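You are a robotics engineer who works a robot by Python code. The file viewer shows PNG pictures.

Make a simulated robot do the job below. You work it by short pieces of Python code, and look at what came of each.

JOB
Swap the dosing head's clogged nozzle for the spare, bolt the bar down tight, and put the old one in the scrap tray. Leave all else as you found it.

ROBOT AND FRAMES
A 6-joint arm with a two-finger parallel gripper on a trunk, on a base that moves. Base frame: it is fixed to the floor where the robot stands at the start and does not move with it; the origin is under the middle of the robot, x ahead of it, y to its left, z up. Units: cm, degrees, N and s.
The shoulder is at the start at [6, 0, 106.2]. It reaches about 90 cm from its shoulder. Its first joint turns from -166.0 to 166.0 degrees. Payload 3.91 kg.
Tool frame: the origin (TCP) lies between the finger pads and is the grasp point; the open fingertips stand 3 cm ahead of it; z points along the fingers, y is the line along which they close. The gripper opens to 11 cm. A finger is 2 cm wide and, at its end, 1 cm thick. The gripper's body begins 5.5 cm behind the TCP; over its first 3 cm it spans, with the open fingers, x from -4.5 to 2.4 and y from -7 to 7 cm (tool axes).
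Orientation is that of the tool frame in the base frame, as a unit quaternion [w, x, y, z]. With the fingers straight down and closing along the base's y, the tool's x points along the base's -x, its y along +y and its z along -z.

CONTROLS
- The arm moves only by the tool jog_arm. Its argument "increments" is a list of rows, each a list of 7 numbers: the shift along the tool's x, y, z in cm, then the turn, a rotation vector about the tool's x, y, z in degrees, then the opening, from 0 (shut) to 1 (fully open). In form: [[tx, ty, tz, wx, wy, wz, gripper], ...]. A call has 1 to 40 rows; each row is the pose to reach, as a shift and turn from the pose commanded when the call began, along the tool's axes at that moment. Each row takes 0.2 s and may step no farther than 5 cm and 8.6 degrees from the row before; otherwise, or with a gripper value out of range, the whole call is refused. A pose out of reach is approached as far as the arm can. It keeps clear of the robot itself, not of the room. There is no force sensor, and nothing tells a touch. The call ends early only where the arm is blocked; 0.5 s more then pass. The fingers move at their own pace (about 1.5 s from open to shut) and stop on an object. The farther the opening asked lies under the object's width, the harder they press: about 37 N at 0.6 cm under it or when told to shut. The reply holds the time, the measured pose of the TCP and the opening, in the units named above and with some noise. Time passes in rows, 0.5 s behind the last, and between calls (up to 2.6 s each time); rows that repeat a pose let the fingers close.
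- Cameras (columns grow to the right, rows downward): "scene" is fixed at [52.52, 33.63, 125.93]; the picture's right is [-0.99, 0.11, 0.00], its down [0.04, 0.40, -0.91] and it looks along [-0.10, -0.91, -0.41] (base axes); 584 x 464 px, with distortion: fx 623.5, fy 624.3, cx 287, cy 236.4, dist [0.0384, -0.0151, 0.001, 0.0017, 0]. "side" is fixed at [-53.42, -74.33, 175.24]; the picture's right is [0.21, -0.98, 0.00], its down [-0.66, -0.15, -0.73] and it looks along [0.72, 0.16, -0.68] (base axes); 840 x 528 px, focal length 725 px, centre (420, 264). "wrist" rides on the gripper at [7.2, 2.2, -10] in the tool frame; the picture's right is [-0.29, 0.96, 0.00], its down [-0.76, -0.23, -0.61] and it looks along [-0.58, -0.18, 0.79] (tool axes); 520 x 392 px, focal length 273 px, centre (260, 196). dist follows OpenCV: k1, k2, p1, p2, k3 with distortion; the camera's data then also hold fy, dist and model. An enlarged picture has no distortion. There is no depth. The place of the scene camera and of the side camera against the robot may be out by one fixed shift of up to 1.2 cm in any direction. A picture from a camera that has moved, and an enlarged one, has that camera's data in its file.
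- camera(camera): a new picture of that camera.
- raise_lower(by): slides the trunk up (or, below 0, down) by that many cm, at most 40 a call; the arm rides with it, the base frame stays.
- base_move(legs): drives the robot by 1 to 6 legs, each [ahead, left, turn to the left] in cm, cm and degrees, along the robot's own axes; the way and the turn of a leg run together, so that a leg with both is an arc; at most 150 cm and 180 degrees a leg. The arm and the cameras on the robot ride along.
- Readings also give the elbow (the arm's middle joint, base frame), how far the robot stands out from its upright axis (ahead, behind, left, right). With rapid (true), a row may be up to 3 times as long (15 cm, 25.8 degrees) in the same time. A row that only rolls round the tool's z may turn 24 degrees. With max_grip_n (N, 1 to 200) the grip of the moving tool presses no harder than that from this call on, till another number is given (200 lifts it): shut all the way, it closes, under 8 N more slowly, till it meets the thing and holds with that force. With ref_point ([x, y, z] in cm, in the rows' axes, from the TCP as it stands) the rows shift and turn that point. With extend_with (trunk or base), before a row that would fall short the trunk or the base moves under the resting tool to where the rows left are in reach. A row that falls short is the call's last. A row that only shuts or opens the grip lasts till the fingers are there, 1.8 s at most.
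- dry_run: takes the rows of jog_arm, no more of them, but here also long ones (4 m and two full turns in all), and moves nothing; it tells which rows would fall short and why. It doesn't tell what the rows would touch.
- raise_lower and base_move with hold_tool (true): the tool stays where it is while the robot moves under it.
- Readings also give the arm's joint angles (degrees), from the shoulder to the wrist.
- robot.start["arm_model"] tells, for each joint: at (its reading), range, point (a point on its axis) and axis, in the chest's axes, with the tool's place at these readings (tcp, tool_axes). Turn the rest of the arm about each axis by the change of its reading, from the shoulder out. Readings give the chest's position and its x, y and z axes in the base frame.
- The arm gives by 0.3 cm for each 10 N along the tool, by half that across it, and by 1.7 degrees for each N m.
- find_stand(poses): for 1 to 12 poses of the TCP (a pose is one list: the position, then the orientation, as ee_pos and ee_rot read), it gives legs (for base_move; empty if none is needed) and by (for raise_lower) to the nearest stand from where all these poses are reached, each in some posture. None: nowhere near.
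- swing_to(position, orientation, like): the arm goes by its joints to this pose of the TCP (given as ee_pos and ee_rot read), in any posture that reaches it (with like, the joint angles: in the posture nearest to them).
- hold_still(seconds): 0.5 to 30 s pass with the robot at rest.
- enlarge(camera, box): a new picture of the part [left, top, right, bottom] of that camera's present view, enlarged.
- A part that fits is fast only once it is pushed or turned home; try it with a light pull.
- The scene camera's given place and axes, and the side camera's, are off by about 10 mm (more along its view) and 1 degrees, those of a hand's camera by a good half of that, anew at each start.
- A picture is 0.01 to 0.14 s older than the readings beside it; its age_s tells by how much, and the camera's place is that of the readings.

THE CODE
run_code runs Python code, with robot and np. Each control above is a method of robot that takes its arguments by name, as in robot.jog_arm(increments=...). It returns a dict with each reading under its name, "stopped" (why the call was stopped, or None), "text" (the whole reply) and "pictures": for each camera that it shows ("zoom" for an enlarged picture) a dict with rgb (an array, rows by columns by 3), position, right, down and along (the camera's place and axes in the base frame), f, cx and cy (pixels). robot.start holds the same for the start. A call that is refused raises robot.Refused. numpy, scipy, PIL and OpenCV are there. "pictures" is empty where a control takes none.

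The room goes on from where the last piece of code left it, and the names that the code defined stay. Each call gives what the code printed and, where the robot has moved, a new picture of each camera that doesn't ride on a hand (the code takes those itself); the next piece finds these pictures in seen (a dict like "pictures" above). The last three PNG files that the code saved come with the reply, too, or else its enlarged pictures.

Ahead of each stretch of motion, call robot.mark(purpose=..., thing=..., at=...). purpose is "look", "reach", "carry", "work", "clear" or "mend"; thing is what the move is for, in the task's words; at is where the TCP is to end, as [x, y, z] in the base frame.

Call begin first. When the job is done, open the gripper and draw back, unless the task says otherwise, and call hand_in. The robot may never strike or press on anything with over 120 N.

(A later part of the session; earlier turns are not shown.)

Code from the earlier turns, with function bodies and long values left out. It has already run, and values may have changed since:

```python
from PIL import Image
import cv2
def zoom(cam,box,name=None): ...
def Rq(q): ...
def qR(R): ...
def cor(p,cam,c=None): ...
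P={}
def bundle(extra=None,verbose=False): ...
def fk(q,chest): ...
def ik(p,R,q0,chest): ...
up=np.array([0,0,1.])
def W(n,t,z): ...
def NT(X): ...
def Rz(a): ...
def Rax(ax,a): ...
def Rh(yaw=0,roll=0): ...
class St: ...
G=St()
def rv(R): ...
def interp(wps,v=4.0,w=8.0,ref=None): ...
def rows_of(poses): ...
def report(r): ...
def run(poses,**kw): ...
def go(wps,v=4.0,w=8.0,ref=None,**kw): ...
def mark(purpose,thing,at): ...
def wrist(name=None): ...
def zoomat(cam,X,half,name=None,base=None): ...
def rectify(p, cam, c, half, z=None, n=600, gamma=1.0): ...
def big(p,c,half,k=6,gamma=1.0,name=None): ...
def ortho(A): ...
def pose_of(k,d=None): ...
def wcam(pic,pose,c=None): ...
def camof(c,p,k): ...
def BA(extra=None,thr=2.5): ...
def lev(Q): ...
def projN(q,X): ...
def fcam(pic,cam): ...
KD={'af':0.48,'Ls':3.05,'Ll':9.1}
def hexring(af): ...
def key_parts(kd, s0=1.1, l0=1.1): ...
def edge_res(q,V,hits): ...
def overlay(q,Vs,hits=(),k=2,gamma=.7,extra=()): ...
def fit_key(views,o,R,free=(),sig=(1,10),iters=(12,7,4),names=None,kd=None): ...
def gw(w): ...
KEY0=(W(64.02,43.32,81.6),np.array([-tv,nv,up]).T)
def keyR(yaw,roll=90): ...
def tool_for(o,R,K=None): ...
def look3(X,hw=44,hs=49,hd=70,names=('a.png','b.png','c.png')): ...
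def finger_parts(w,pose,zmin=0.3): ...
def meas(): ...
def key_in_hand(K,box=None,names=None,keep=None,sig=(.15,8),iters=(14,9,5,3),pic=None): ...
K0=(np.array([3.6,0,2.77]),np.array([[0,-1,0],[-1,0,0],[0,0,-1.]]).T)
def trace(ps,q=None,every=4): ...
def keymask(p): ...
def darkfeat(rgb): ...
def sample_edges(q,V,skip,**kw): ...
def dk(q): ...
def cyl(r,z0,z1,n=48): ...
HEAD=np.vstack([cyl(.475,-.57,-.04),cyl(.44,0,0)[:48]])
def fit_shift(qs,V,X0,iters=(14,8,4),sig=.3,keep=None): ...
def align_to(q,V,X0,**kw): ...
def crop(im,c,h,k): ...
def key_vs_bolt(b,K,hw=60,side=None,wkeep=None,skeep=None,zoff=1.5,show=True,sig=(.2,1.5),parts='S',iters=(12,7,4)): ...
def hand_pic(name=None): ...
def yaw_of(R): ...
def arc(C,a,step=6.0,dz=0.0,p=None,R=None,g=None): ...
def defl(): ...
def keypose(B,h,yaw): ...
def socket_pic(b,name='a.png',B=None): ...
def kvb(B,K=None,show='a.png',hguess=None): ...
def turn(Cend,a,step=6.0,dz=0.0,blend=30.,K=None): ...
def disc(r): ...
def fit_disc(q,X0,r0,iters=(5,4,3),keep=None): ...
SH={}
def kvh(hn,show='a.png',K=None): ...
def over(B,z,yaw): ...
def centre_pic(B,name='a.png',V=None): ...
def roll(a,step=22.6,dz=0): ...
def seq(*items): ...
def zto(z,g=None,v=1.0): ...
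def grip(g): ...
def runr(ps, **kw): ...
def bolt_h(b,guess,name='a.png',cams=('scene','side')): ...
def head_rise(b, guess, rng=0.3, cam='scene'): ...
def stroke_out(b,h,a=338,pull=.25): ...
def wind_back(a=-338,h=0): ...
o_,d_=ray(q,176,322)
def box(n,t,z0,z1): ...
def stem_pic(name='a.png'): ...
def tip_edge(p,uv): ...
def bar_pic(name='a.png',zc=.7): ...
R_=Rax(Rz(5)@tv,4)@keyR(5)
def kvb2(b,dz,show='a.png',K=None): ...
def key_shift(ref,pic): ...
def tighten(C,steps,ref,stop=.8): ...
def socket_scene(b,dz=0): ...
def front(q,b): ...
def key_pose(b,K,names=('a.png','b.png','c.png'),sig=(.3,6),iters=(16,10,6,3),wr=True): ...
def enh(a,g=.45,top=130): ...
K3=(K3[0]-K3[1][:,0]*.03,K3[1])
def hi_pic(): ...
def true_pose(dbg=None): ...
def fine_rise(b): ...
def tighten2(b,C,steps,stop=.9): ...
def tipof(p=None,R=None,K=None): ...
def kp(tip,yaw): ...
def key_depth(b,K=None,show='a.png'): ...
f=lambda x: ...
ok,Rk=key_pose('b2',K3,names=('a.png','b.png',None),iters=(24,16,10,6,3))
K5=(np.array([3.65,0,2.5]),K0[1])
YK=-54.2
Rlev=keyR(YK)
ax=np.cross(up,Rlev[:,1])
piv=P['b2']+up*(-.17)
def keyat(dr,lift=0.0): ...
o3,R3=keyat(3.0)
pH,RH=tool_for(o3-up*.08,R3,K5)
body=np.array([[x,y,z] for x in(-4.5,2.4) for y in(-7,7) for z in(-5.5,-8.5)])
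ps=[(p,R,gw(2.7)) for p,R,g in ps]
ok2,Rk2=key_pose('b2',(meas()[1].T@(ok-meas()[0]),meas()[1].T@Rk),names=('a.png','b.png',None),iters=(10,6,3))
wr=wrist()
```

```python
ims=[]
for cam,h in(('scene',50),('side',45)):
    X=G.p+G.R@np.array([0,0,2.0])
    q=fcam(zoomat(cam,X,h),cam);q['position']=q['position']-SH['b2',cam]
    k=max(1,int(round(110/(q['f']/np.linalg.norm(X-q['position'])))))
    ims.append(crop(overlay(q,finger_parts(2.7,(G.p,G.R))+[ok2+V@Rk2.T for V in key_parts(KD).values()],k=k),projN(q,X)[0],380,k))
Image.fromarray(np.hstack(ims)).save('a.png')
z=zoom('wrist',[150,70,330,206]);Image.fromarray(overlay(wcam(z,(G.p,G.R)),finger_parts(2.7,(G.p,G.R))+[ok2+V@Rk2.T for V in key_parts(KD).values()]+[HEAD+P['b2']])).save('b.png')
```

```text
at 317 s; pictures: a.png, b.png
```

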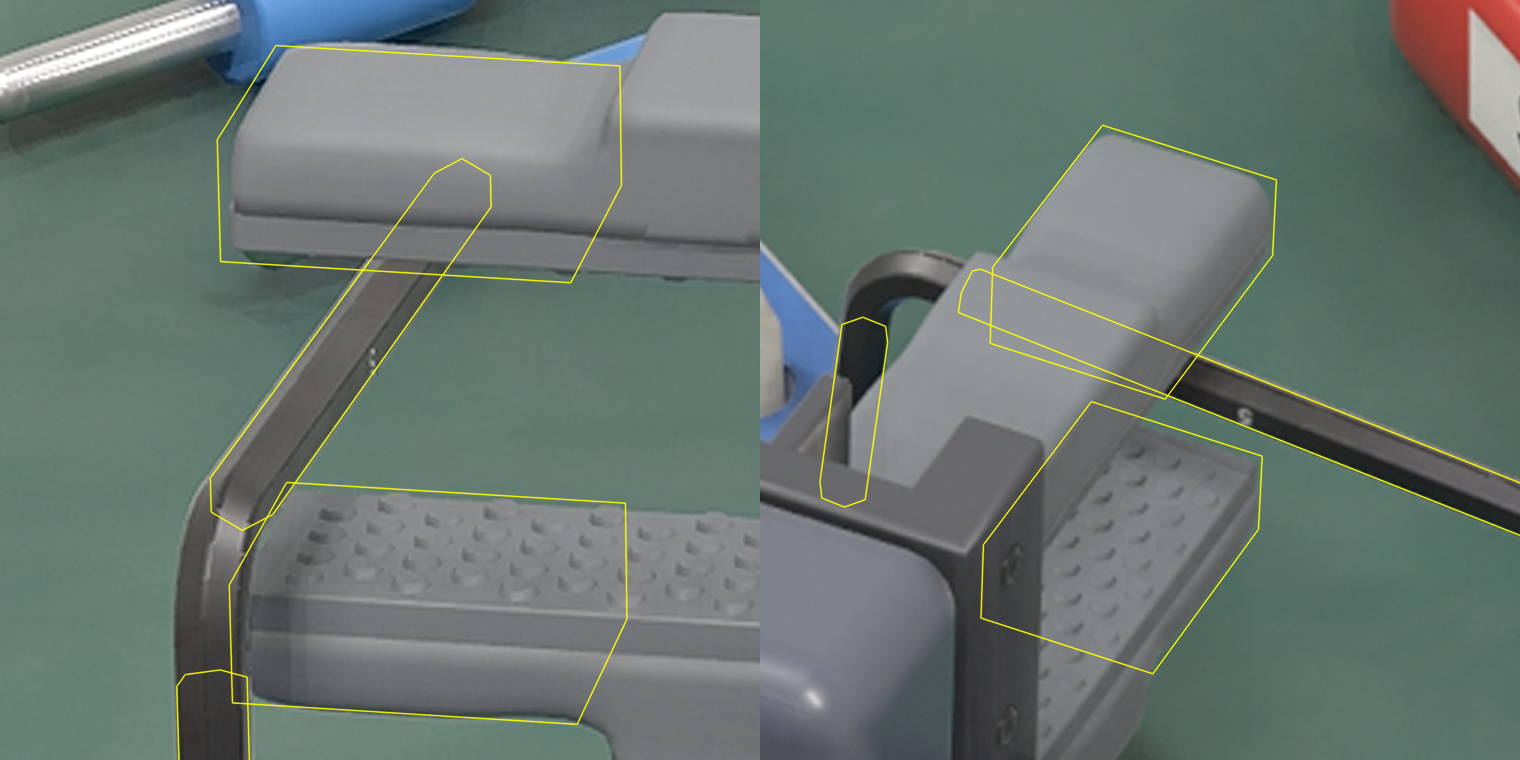

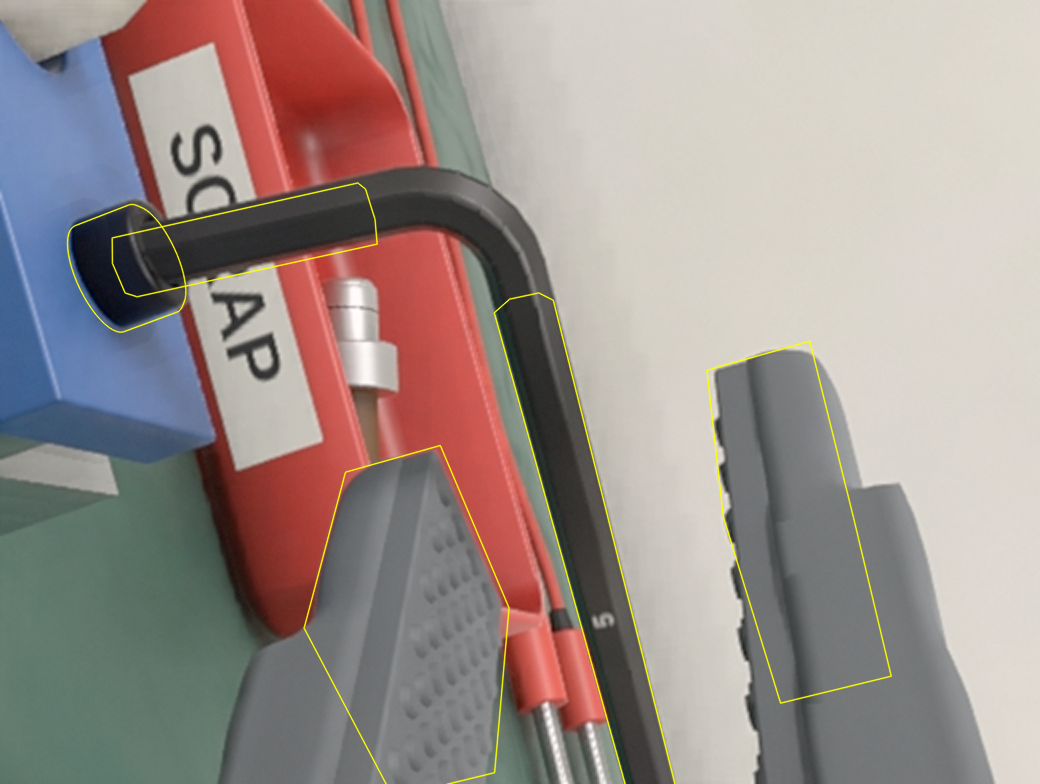

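```python
p1=G.p+G.R[:,2]*.31
ps=[(p1,G.R,gw(2.2)),(p1,G.R,gw(1.6)),(p1,G.R,gw(1.1)),(p1,G.R,gw(.7)),(p1,G.R,0)]
mark('reach','hex key',p1)
run(ps)
K5=(np.array([3.6,0,2.42]),K0[1])
ok3,Rk3=key_pose('b2',K5,names=(None,None,None),iters=(14,8,4,3))
print(NT(ok3),NT(Rk3[:,1]),'in cmd hand',G.R.T@(ok3-G.p),rv((G.R@K0[1]).T@Rk3))
def chk(o,R,w):
    ims=[]
    for cam,h in(('scene',62),('side',45)):
        X=G.p+G.R@np.array([1.5,-1.0,2.0])
        q=fcam(zoomat(cam,X,h),cam);q['position']=q['position']-SH['b2',cam]
        k=max(1,int(round(80/(q['f']/np.linalg.norm(X-q['position'])))))
        ims.append(crop(overlay(q,[o+V@R.T for V in key_parts(KD).values()],k=k),projN(q,X)[0],300,k))
    z=zoom('wrist',[150,70,330,206]);im=overlay(wcam(z,(G.p,G.R)),[o+V@R.T for V in key_parts(KD).values()])
    ims.append(cv2.resize(im,(int(im.shape[1]*600/im.shape[0]),600))[:,:700])
    Image.fromarray(np.hstack(ims)).save('a.png')
chk(ok3,Rk3,.45)
```

```text
t 318.9 cmd [69.725  9.366 88.327] err [-0.079  0.107  0.083] rot [0.148 0.165 0.126] w 0.47 q [86.4, 69.6, 0.0, 96.2, 103.2, 86.7, -73.0] 
med res 0.38671885112378757 81 {'af': 0.47, 'Ls': 3.3, 'Ll': 9.15}
tip-bolt [ 0.029  0.012 -0.287] S [-0.053  0.046 -0.998] yaw -53.9 in hand [3.447 0.036 2.282] [-47.622  76.843  11.739]
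[69.475 13.598 88.637] [ 0.587 -0.806 -0.068] in cmd hand [3.59  0.122 2.273] [-0.279 -0.905 -0.891]
at 319 s; pictures: scene, side, a.png
```

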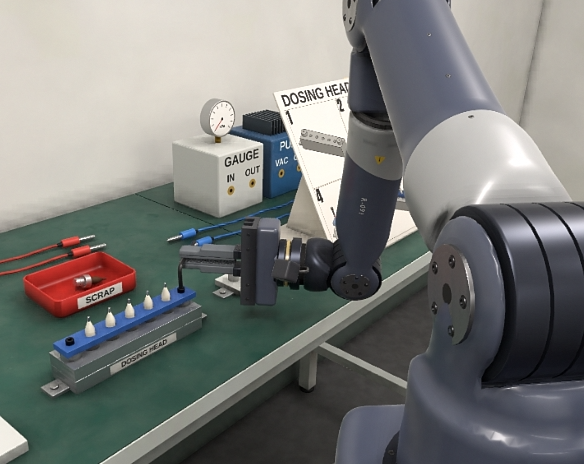

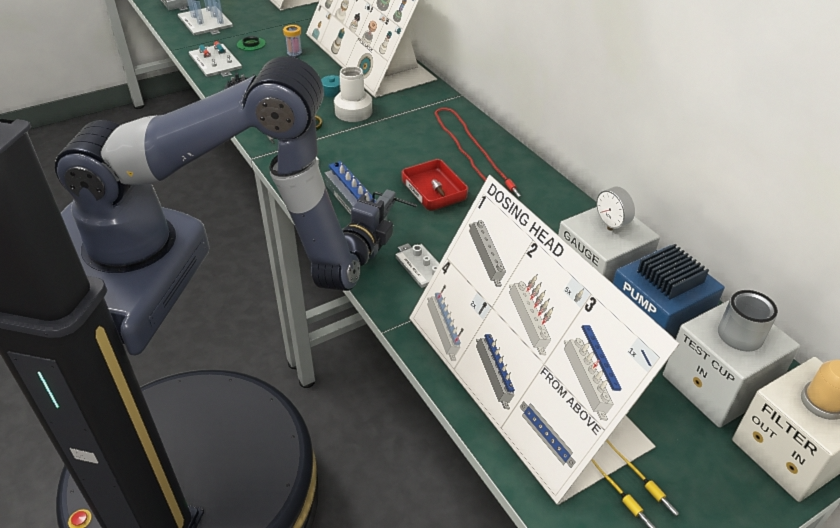

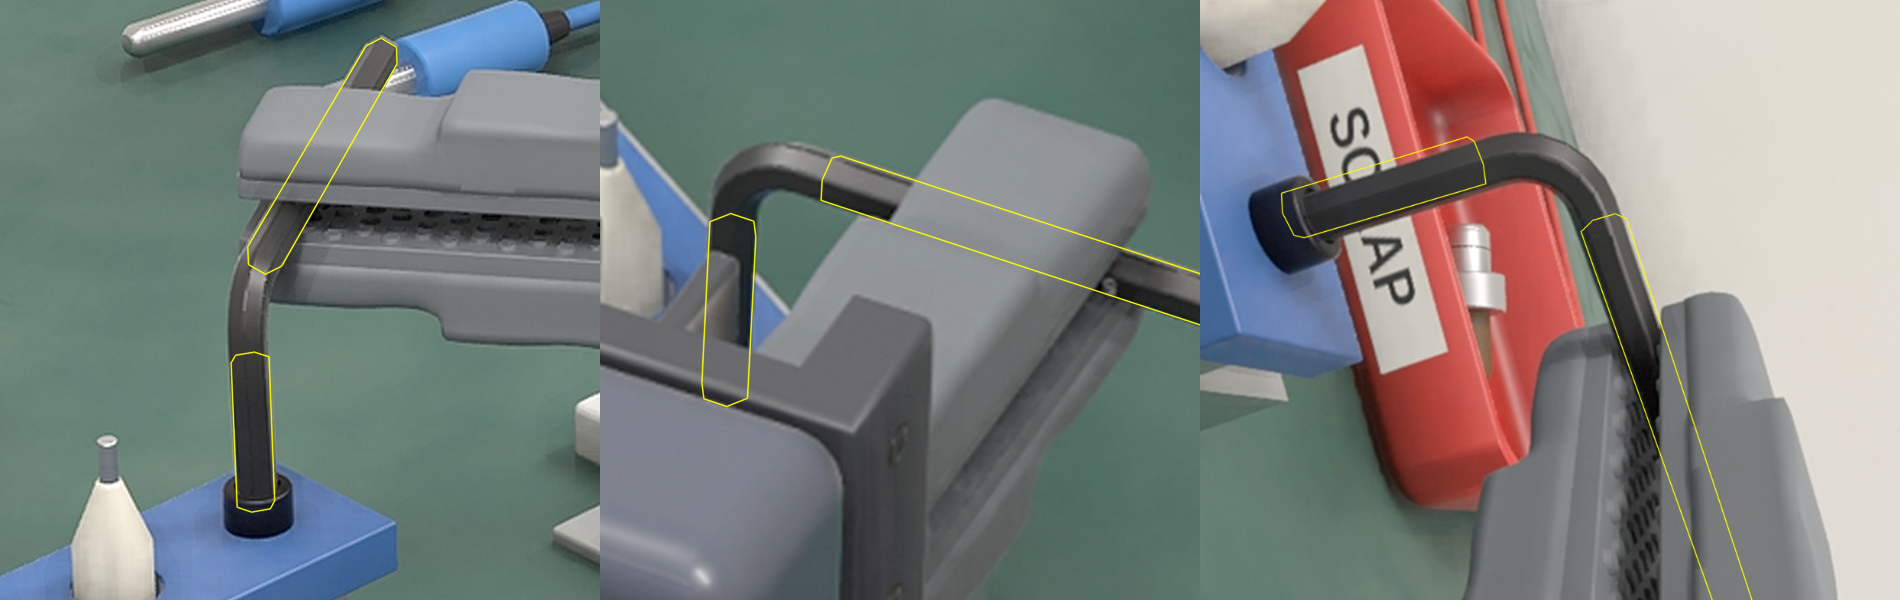

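```python
Q=Rax(ax,-2.5);pa,Ra=piv+Q@(G.p-piv),Q@G.R
ps=[(pa+up*.08,Ra,0),(pa+up*.4,Ra,0),(pa+up*.9,Ra,0)]
mark('carry','hex key',ps[-1][0])
run(ps)
K5=(np.array([3.6,0.05,2.3]),K0[1])
ok4,Rk4=key_pose('b2',K5,names=(None,None,None),iters=(14,8,4,3))
print(NT(ok4),NT(Rk4[:,1]),'in cmd hand',G.R.T@(ok4-G.p),rv((G.R@K0[1]).T@Rk4))
chk(ok4,Rk4,.45)
print(NT(KEY0[0]) if isinstance(KEY0,(tuple,list)) else KEY0)
```

```text
t 319.8 cmd [69.65   9.47  89.391] err [-0.061  0.002  0.059] rot [0.19  0.069 0.134] w 0.47 q [86.4, 68.0, 0.0, 97.1, 103.2, 86.6, -74.8] 
med res 0.5192306610025156 82 {'af': 0.47, 'Ls': 3.3, 'Ll': 9.15}
tip-bolt [-0.063  0.024  0.589] S [-0.031  0.004 -1.   ] yaw -54.5 in hand [3.625 0.024 2.286] [-47.892  77.812   7.177]
[69.313 13.748 89.52 ] [ 0.581 -0.814 -0.021] in cmd hand [3.668 0.097 2.23 ] [ 0.295 -1.338 -0.719]
[64.02 43.32 81.6 ]
at 320 s; pictures: scene, side, a.png
```

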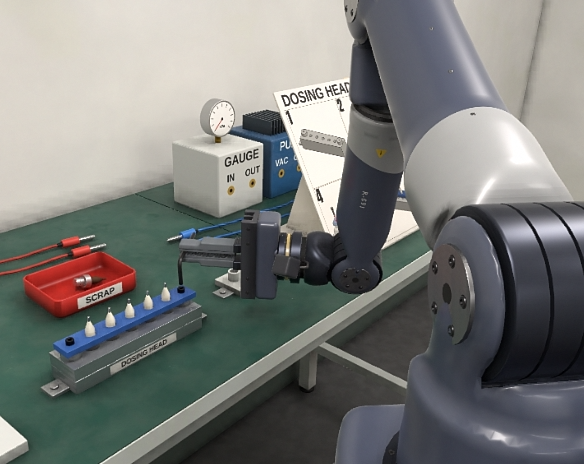

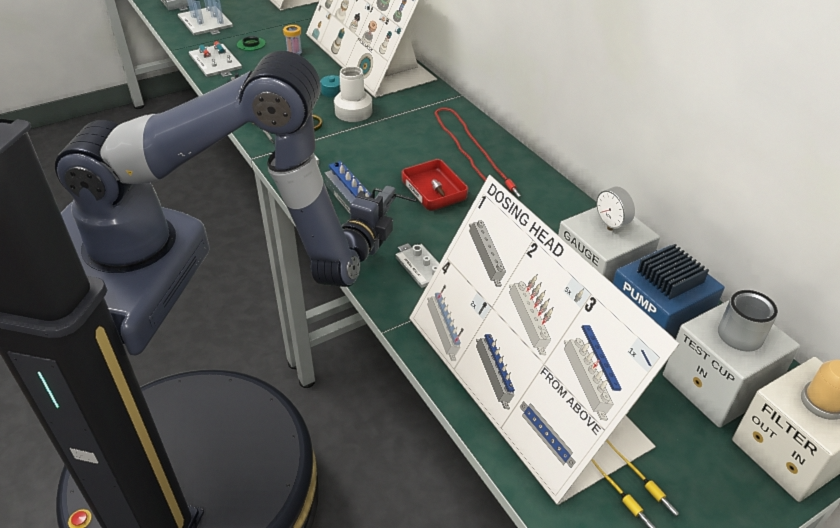

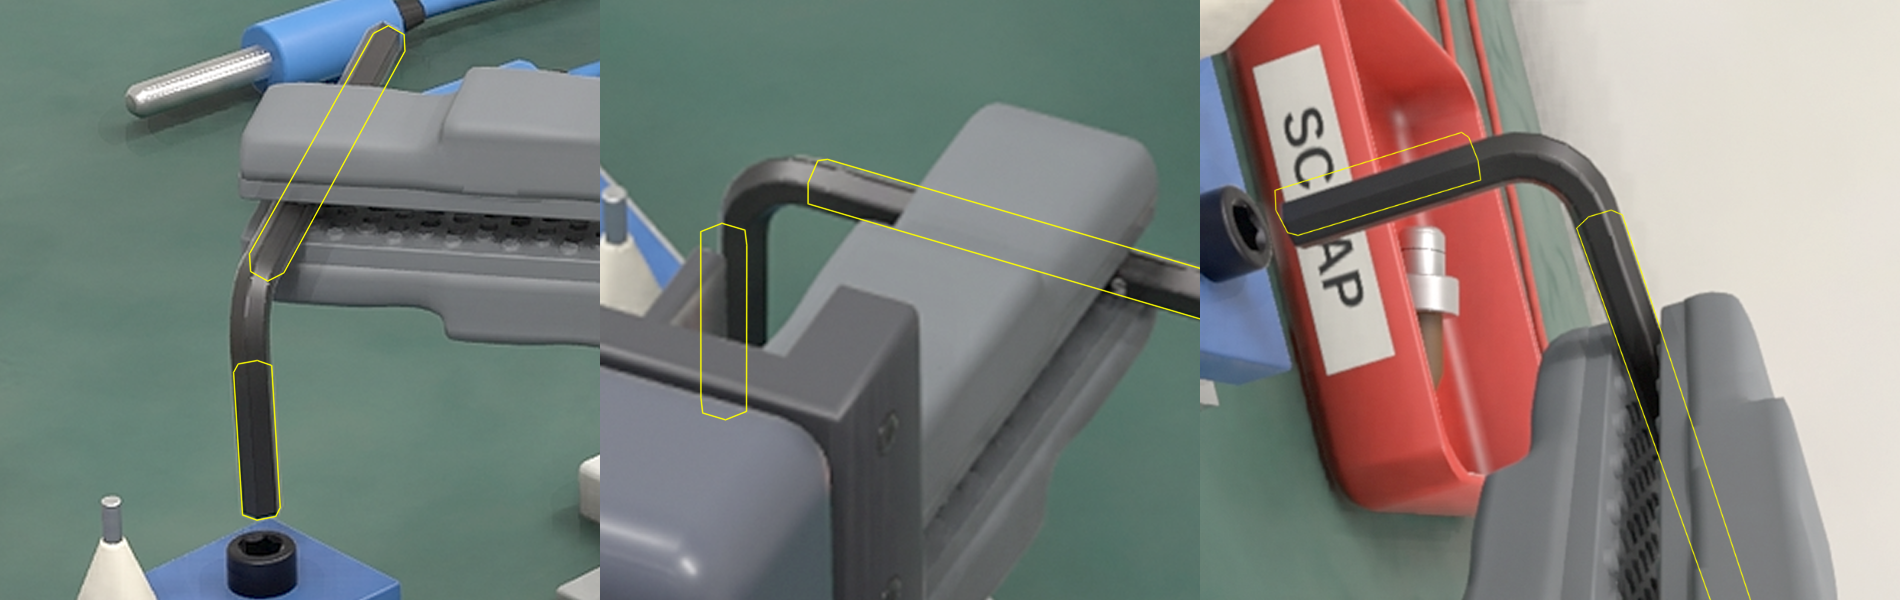

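```python
K5=(np.array([3.6,0.0,2.3]),K0[1])
wp=[(W(68.2,13.7,92.0),keyR(-51,82),1.5),(W(64.5,22,91.5),keyR(-28,40),2.5),(W(63.8,35,88.5),keyR(-5,6),2.5),(W(63.95,42.8,84.8),keyR(0,0),2.5),(W(63.95,43.15,82.65),keyR(0,0),1.1)]
ps=interp([(*tool_for(o,R,K5),0,v) for o,R,v in wp],w=6.5,ref=[0,0,2.3])
def dist_head(X):
    Y=np.array([NT(x) for x in X]);lo=np.array([66.8,11,79]);hi=np.array([71.8,33,87.5])
    return np.linalg.norm(np.maximum(0,np.maximum(lo-Y,Y-hi)),axis=1).min()
kpts=np.array([[s,0,0] for s in np.linspace(0,3.3,5)]+[[0,l,0] for l in np.linspace(0,9.15,12)])
bpts=np.array([[x,y,z] for x in(-4.5,-1,2.4) for y in(-7,0,7) for z in(-5.5,-8.5)]+[[x,y,3] for x in(-1,1) for y in(-1.3,1.3)]+[[7.2,2.2,-8]])
dk_=[dist_head(p+(K5[0]+kpts@K5[1].T)@R.T) for p,R,g in ps];db_=[dist_head(p+bpts@R.T) for p,R,g in ps]
print(len(ps),np.round(dk_,1),np.round(db_,1));trace(ps)
assert min(dk_[1:])>1.0 and min(db_)>1.5
mark('carry','hex key',tool_for(W(63.95,43.15,82.1),keyR(0,0),K5)[0])
run(ps)
X=W(66.5,42.5,81.8)
ims=[]
for cam,h in(('side',40),):
    q=fcam(zoomat(cam,X,h),cam);q['position']=q['position']-SH['b1',cam]
    o_=G.p+G.R@K5[0];R_=G.R@K5[1]
    Image.fromarray(overlay(q,finger_parts(.47,(G.p,G.R))+[o_+V@R_.T for V in key_parts(KD).values()],k=1)).save('a.png')
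Image.fromarray(wrist()['rgb']).save('b.png')
```

```text
23 [0.  1.2 1.2 1.2 1.4 1.9 2.4 2.9 3.5 4.  3.6 3.1 2.7 2.3 1.9 1.4 1.6 3.2
 4.  5.4 7.1 7.3 7.4] [1.9 3.1 3.  2.9 2.8 2.7 2.7 2.6 2.6 2.6 2.3 1.9 1.6 1.2 0.9 0.5 0.4 2.4
 4.4 5.9 5.8 5.  4.3]
0 [ 87.  63.   0.  99. 100.  83. -72.] 0.0
4 [ 82.  50.   0. 103.  84.  66. -62.] 0.0
8 [ 71.  40.   0. 102.  62.  53. -41.] 0.0
12 [ 53.  37.   0. 100.  37.  43. -17.] 0.0
16 [33. 41.  0. 91.  8. 47. 13.] 0.0
20 [21. 49.  0. 83.  0. 48. 25.] 0.0
22 [20. 52.  0. 83.  0. 45. 26.] 0.0
Traceback (most recent call last):
  File "code124", line 11, in <module>
    assert min(dk_[1:])>1.0 and min(db_)>1.5
           ^^^^^^^^^^^^^^^^^^^^^^^^^^^^^^^^^
AssertionError
at 320 s; pictures: none, as the robot has not moved
```

```python
wp=[(W(68.2,13.7,92.4),keyR(-51,82),1.5),(W(64.3,22,92.0),keyR(-28,40),2.5),(W(63.7,34.5,90.0),keyR(-5,6),2.5),(W(63.95,42.6,85.0),keyR(0,0),2.5),(W(63.95,43.15,82.75),keyR(0,0),1.2)]
ps=interp([(*tool_for(o,R,K5),0,v) for o,R,v in wp],w=6.5,ref=[0,0,2.3])
dk_=[dist_head(p+(K5[0]+kpts@K5[1].T)@R.T) for p,R,g in ps];db_=[dist_head(p+bpts@R.T) for p,R,g in ps]
print(len(ps),np.round(dk_,1),np.round(db_,1))
assert min(dk_[1:])>1.0 and min(db_)>1.5
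mark('carry','hex key',tool_for(W(63.95,43.15,82.1),keyR(0,0),K5)[0])
run(ps)
X=W(66.5,42.5,81.8)
q=fcam(zoomat('side',X,40),'side');q['position']=q['position']-SH['b1','side']
o_=G.p+G.R@K5[0];R_=G.R@K5[1]
BLK=np.array([W(n,t,z) for n in(63.0,69.1) for t in(39.3,44.4) for z in(79.96,81.35)])
Image.fromarray(overlay(q,finger_parts(.47,(G.p,G.R))+[o_+V@R_.T for V in key_parts(KD).values()]+[BLK],k=1)).save('a.png')
Image.fromarray(overlay(wcam(wrist(),(G.p,G.R)),[o_+V@R_.T for V in key_parts(KD).values()]+[BLK[1::2]])).save('b.png')
```

```text
24 [0.  0.6 1.6 1.6 1.6 1.9 2.3 2.8 3.3 3.9 4.4 4.2 3.9 3.6 3.3 3.1 2.8 2.6
 3.2 3.9 5.2 6.9 7.2 7.4] [1.6 2.5 3.5 3.4 3.3 3.2 3.2 3.1 3.1 3.1 3.1 2.9 2.7 2.5 2.3 2.1 1.9 1.7
 2.  4.1 6.2 5.9 5.1 4.4]
Traceback (most recent call last):
  File "code125", line 5, in <module>
    assert min(dk_[1:])>1.0 and min(db_)>1.5
           ^^^^^^^^^^^^^^^^^^^^^^^^^^^^^^^^^
AssertionError
at 320 s; pictures: none, as the robot has not moved
```

```python
assert min(dk_[2:])>1.0 and min(db_)>1.5
mark('carry','hex key',tool_for(W(63.95,43.15,82.1),keyR(0,0),K5)[0])
run(ps)
X=W(66.5,42.5,81.8)
q=fcam(zoomat('side',X,40),'side');q['position']=q['position']-SH['b1','side']
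o_=G.p+G.R@K5[0];R_=G.R@K5[1]
BLK=np.array([W(n,t,z) for n in(63.0,69.1) for t in(39.3,44.4) for z in(79.96,81.35)])
Image.fromarray(overlay(q,finger_parts(.47,(G.p,G.R))+[o_+V@R_.T for V in key_parts(KD).values()]+[BLK],k=1)).save('a.png')
Image.fromarray(overlay(wcam(wrist(),(G.p,G.R)),[o_+V@R_.T for V in key_parts(KD).values()]+[BLK[1::2]])).save('b.png')
```

```text
t 325.7 cmd [67.55 43.15 85.05] err [-0.261  0.1    0.05 ] rot [0.361 0.028 0.255] w 0.47 q [20.5, 51.1, 0.0, 83.7, 0.4, 45.1, 25.2]
at 326 s; pictures: scene, side, a.png, b.png
```

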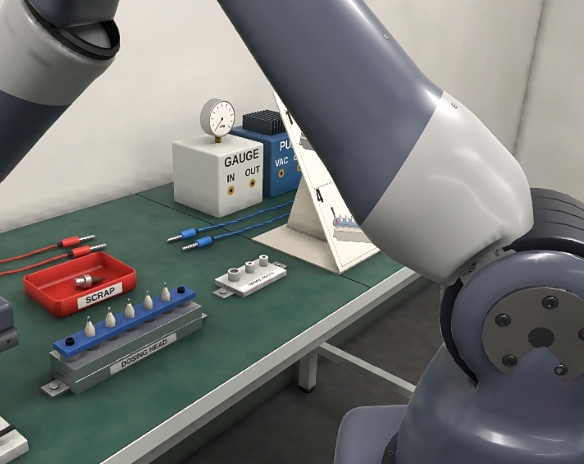

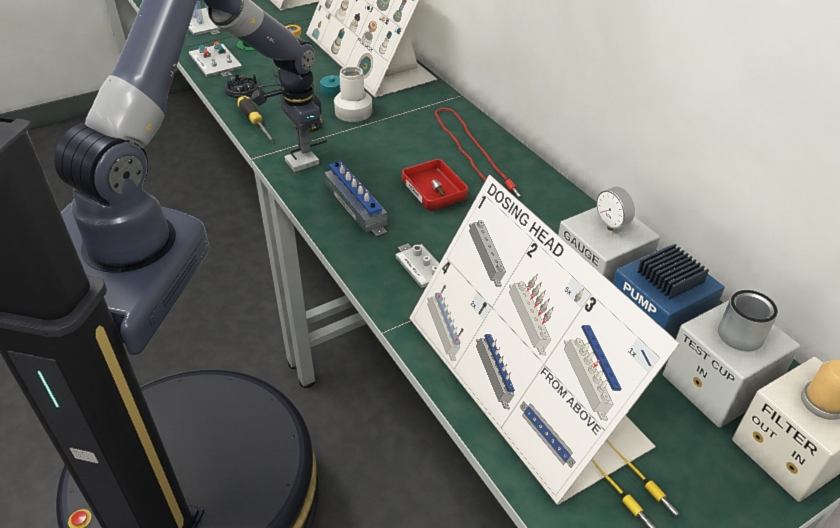

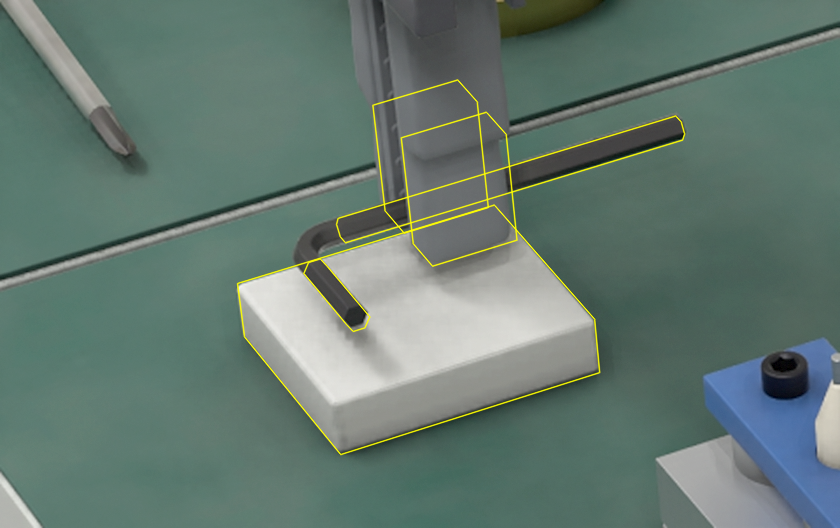

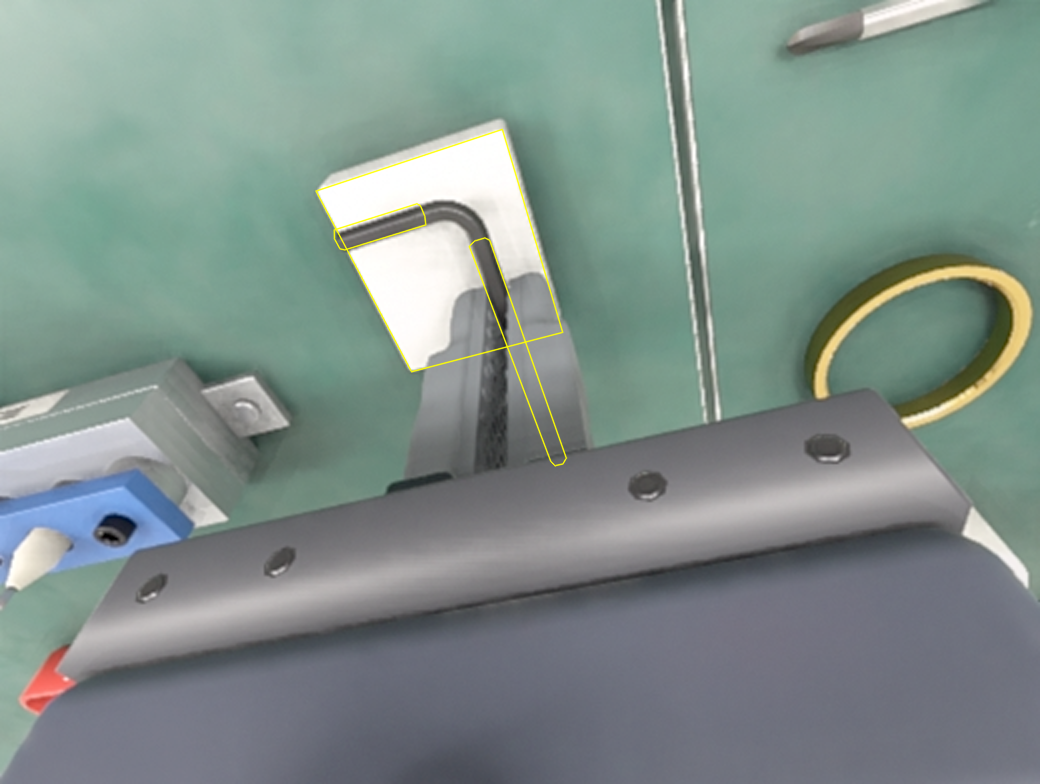

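```python
p1=G.p+W(.15,.03,0)-up*.73
run([(G.p+W(.1,.02,0)-up*.45,G.R,0),(p1,G.R,0),(p1,G.R,0)])
mark('clear','hex key',p1)
run([(p1,G.R,gw(.9)),(p1,G.R,gw(1.7))])
zoomat('side',X,40,'a.png');Image.fromarray(wrist()['rgb']).save('b.png')
```

```text
t 326.4 cmd [67.7  43.18 84.32] err [-0.148 -0.004  0.12 ] rot [ 0.256 -0.016  0.255] w 0.47 q [20.7, 52.1, 0.0, 83.1, 0.4, 44.6, 25.0] 
t 327.8 cmd [67.7  43.18 84.32] err [-0.113  0.032  0.13 ] rot [0.211 0.089 0.255] w 1.73 q [20.6, 52.2, 0.0, 83.0, 0.3, 44.8, 25.2]
at 328 s; pictures: scene, side, a.png, b.png
```

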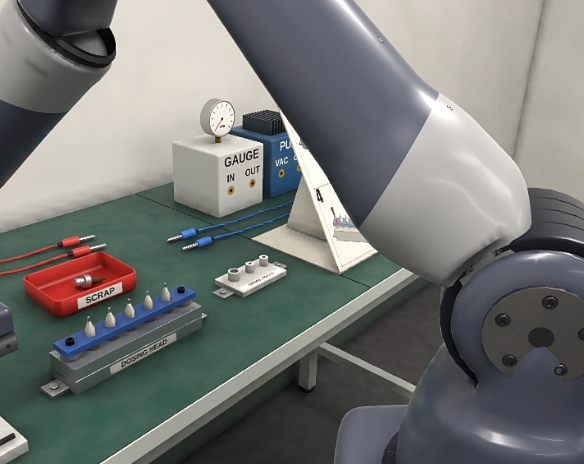

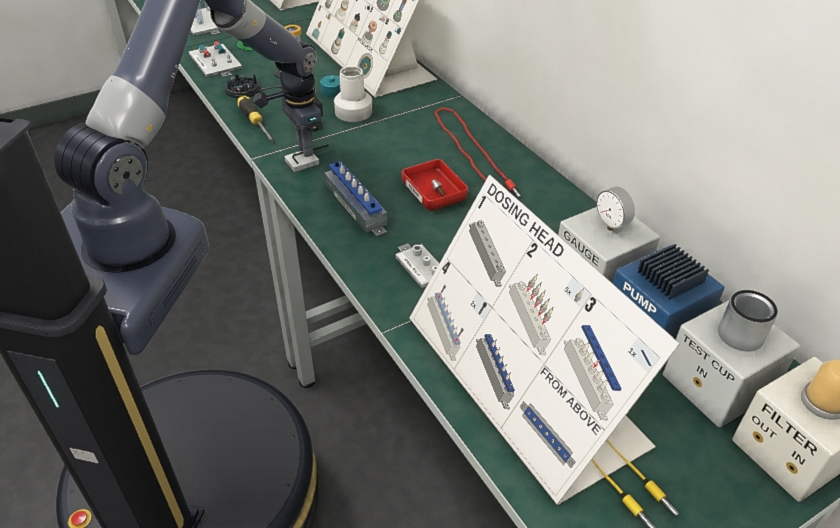

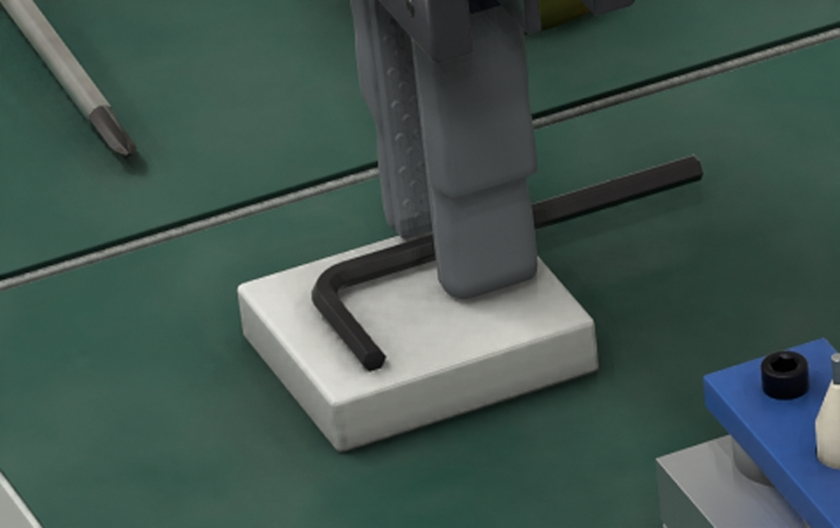

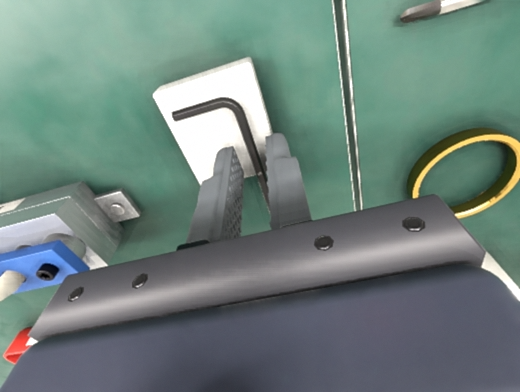

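```python
pe=W(60,40,102)
ps=interp([(G.p+up*2.5,G.R,gw(2.2),1.5),(W(65.5,42.3,94),G.R,.7,3.5),(pe,G.R,1.0,3.5)])
mark('clear','hex key',pe)
run(ps)
zoomat('scene',W(70,21.9,84.5),85,'a.png')
zoomat('side',W(75,25,83),115,'b.png')
print(fine_rise('b1'),fine_rise('b2'),G.r['grip_width'])
s0=robot.start['pictures'];print(s0.keys())
```

```text
t 330.0 cmd [ 60.  40. 102.] err [-0.161 -0.078  0.12 ] rot [-0.061 -0.15  -0.001] w 10.95 q [20.0, 23.4, 0.0, 94.0, -0.1, 62.4, 26.0] 
-0.0157 -0.0057 10.95
dict_keys(['scene', 'wrist', 'side'])
at 330 s; pictures: scene, side, a.png, b.png
```

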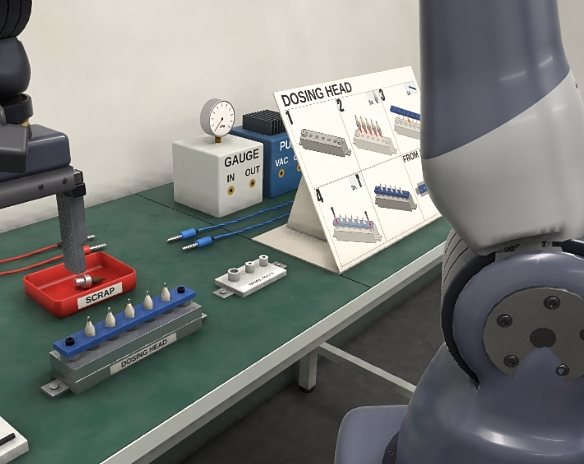

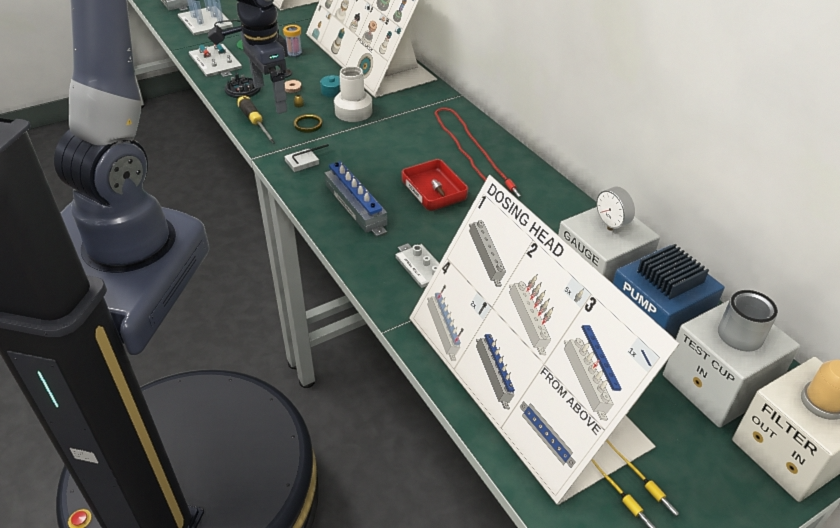

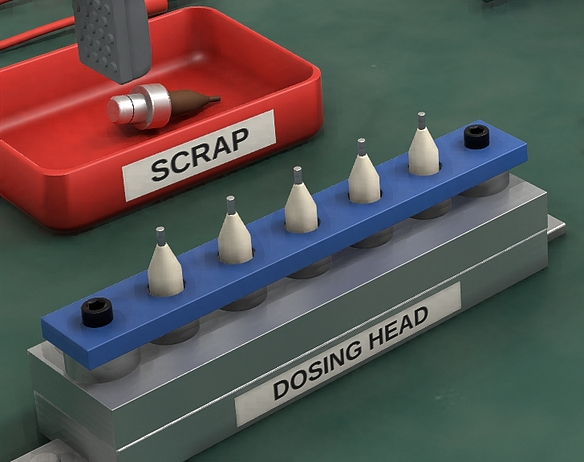

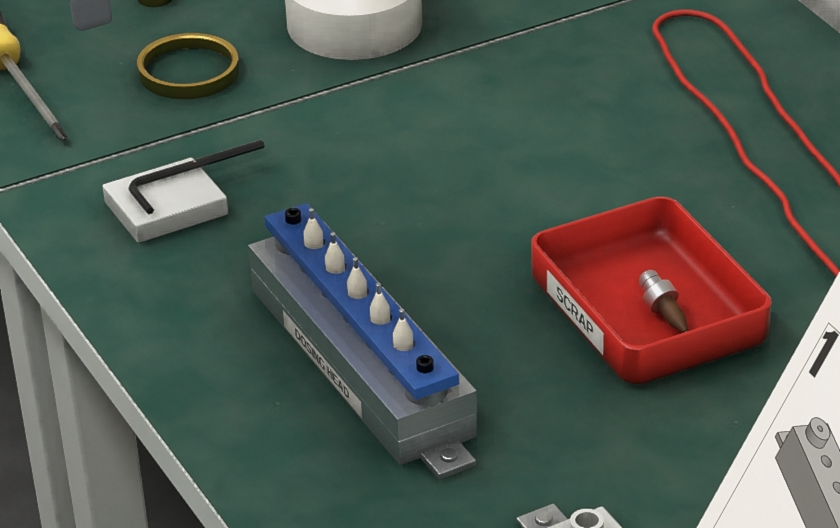

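```python
Image.fromarray(np.hstack([s0['side']['rgb'],seen['side']['rgb']])).save('a.png')
Image.fromarray(np.hstack([s0['scene']['rgb'],seen['scene']['rgb']])).save('b.png')
c=lambda im:cv2.resize(im[120:300,270:480],None,fx=4,fy=4,interpolation=cv2.INTER_CUBIC)
Image.fromarray(np.hstack([c(s0['side']['rgb']),c(seen['side']['rgb'])])).save('c.png')
```

```text
at 330 s; pictures: a.png, b.png, c.png
```

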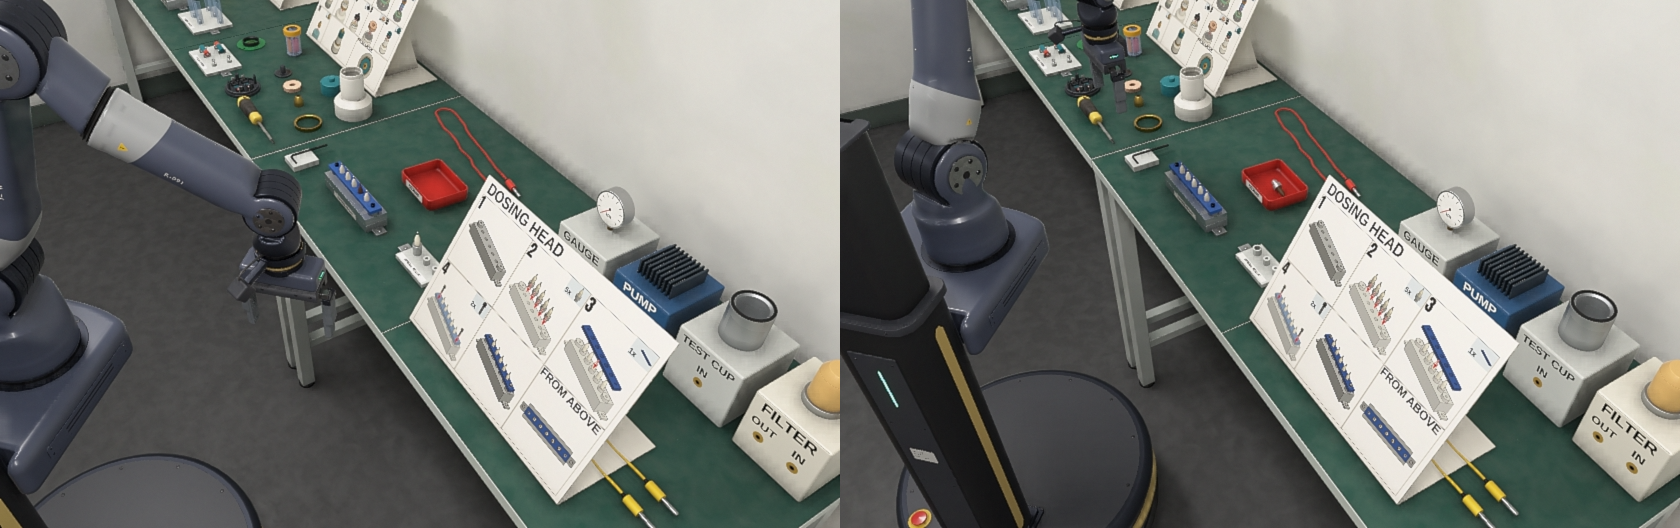

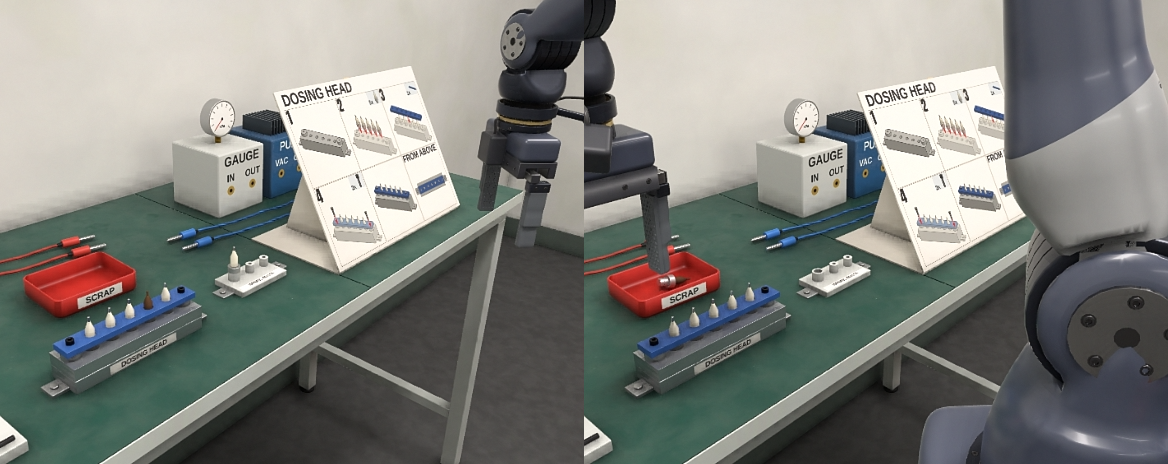

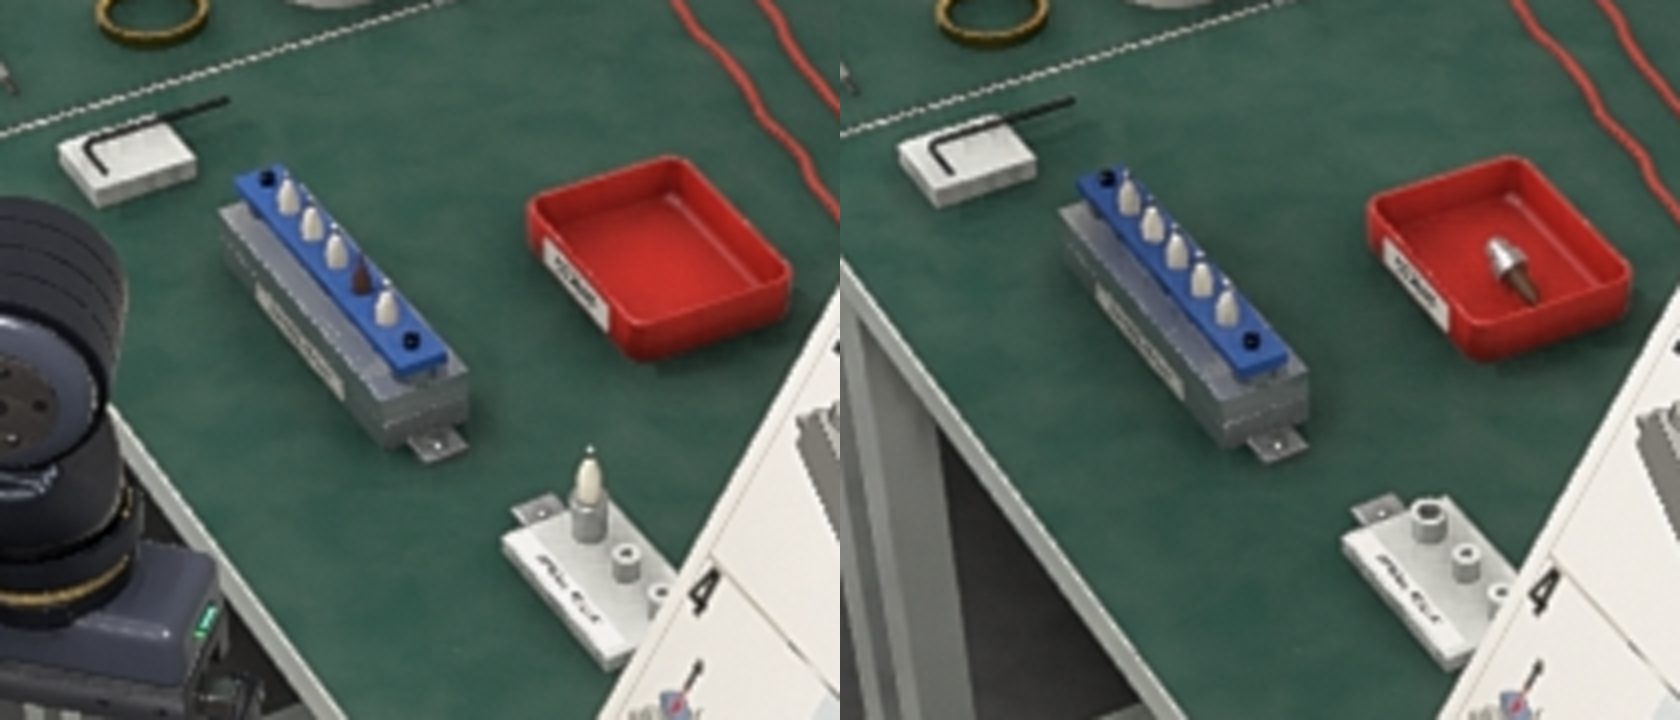

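Request:
hand_in()

```text
Handed in.
```

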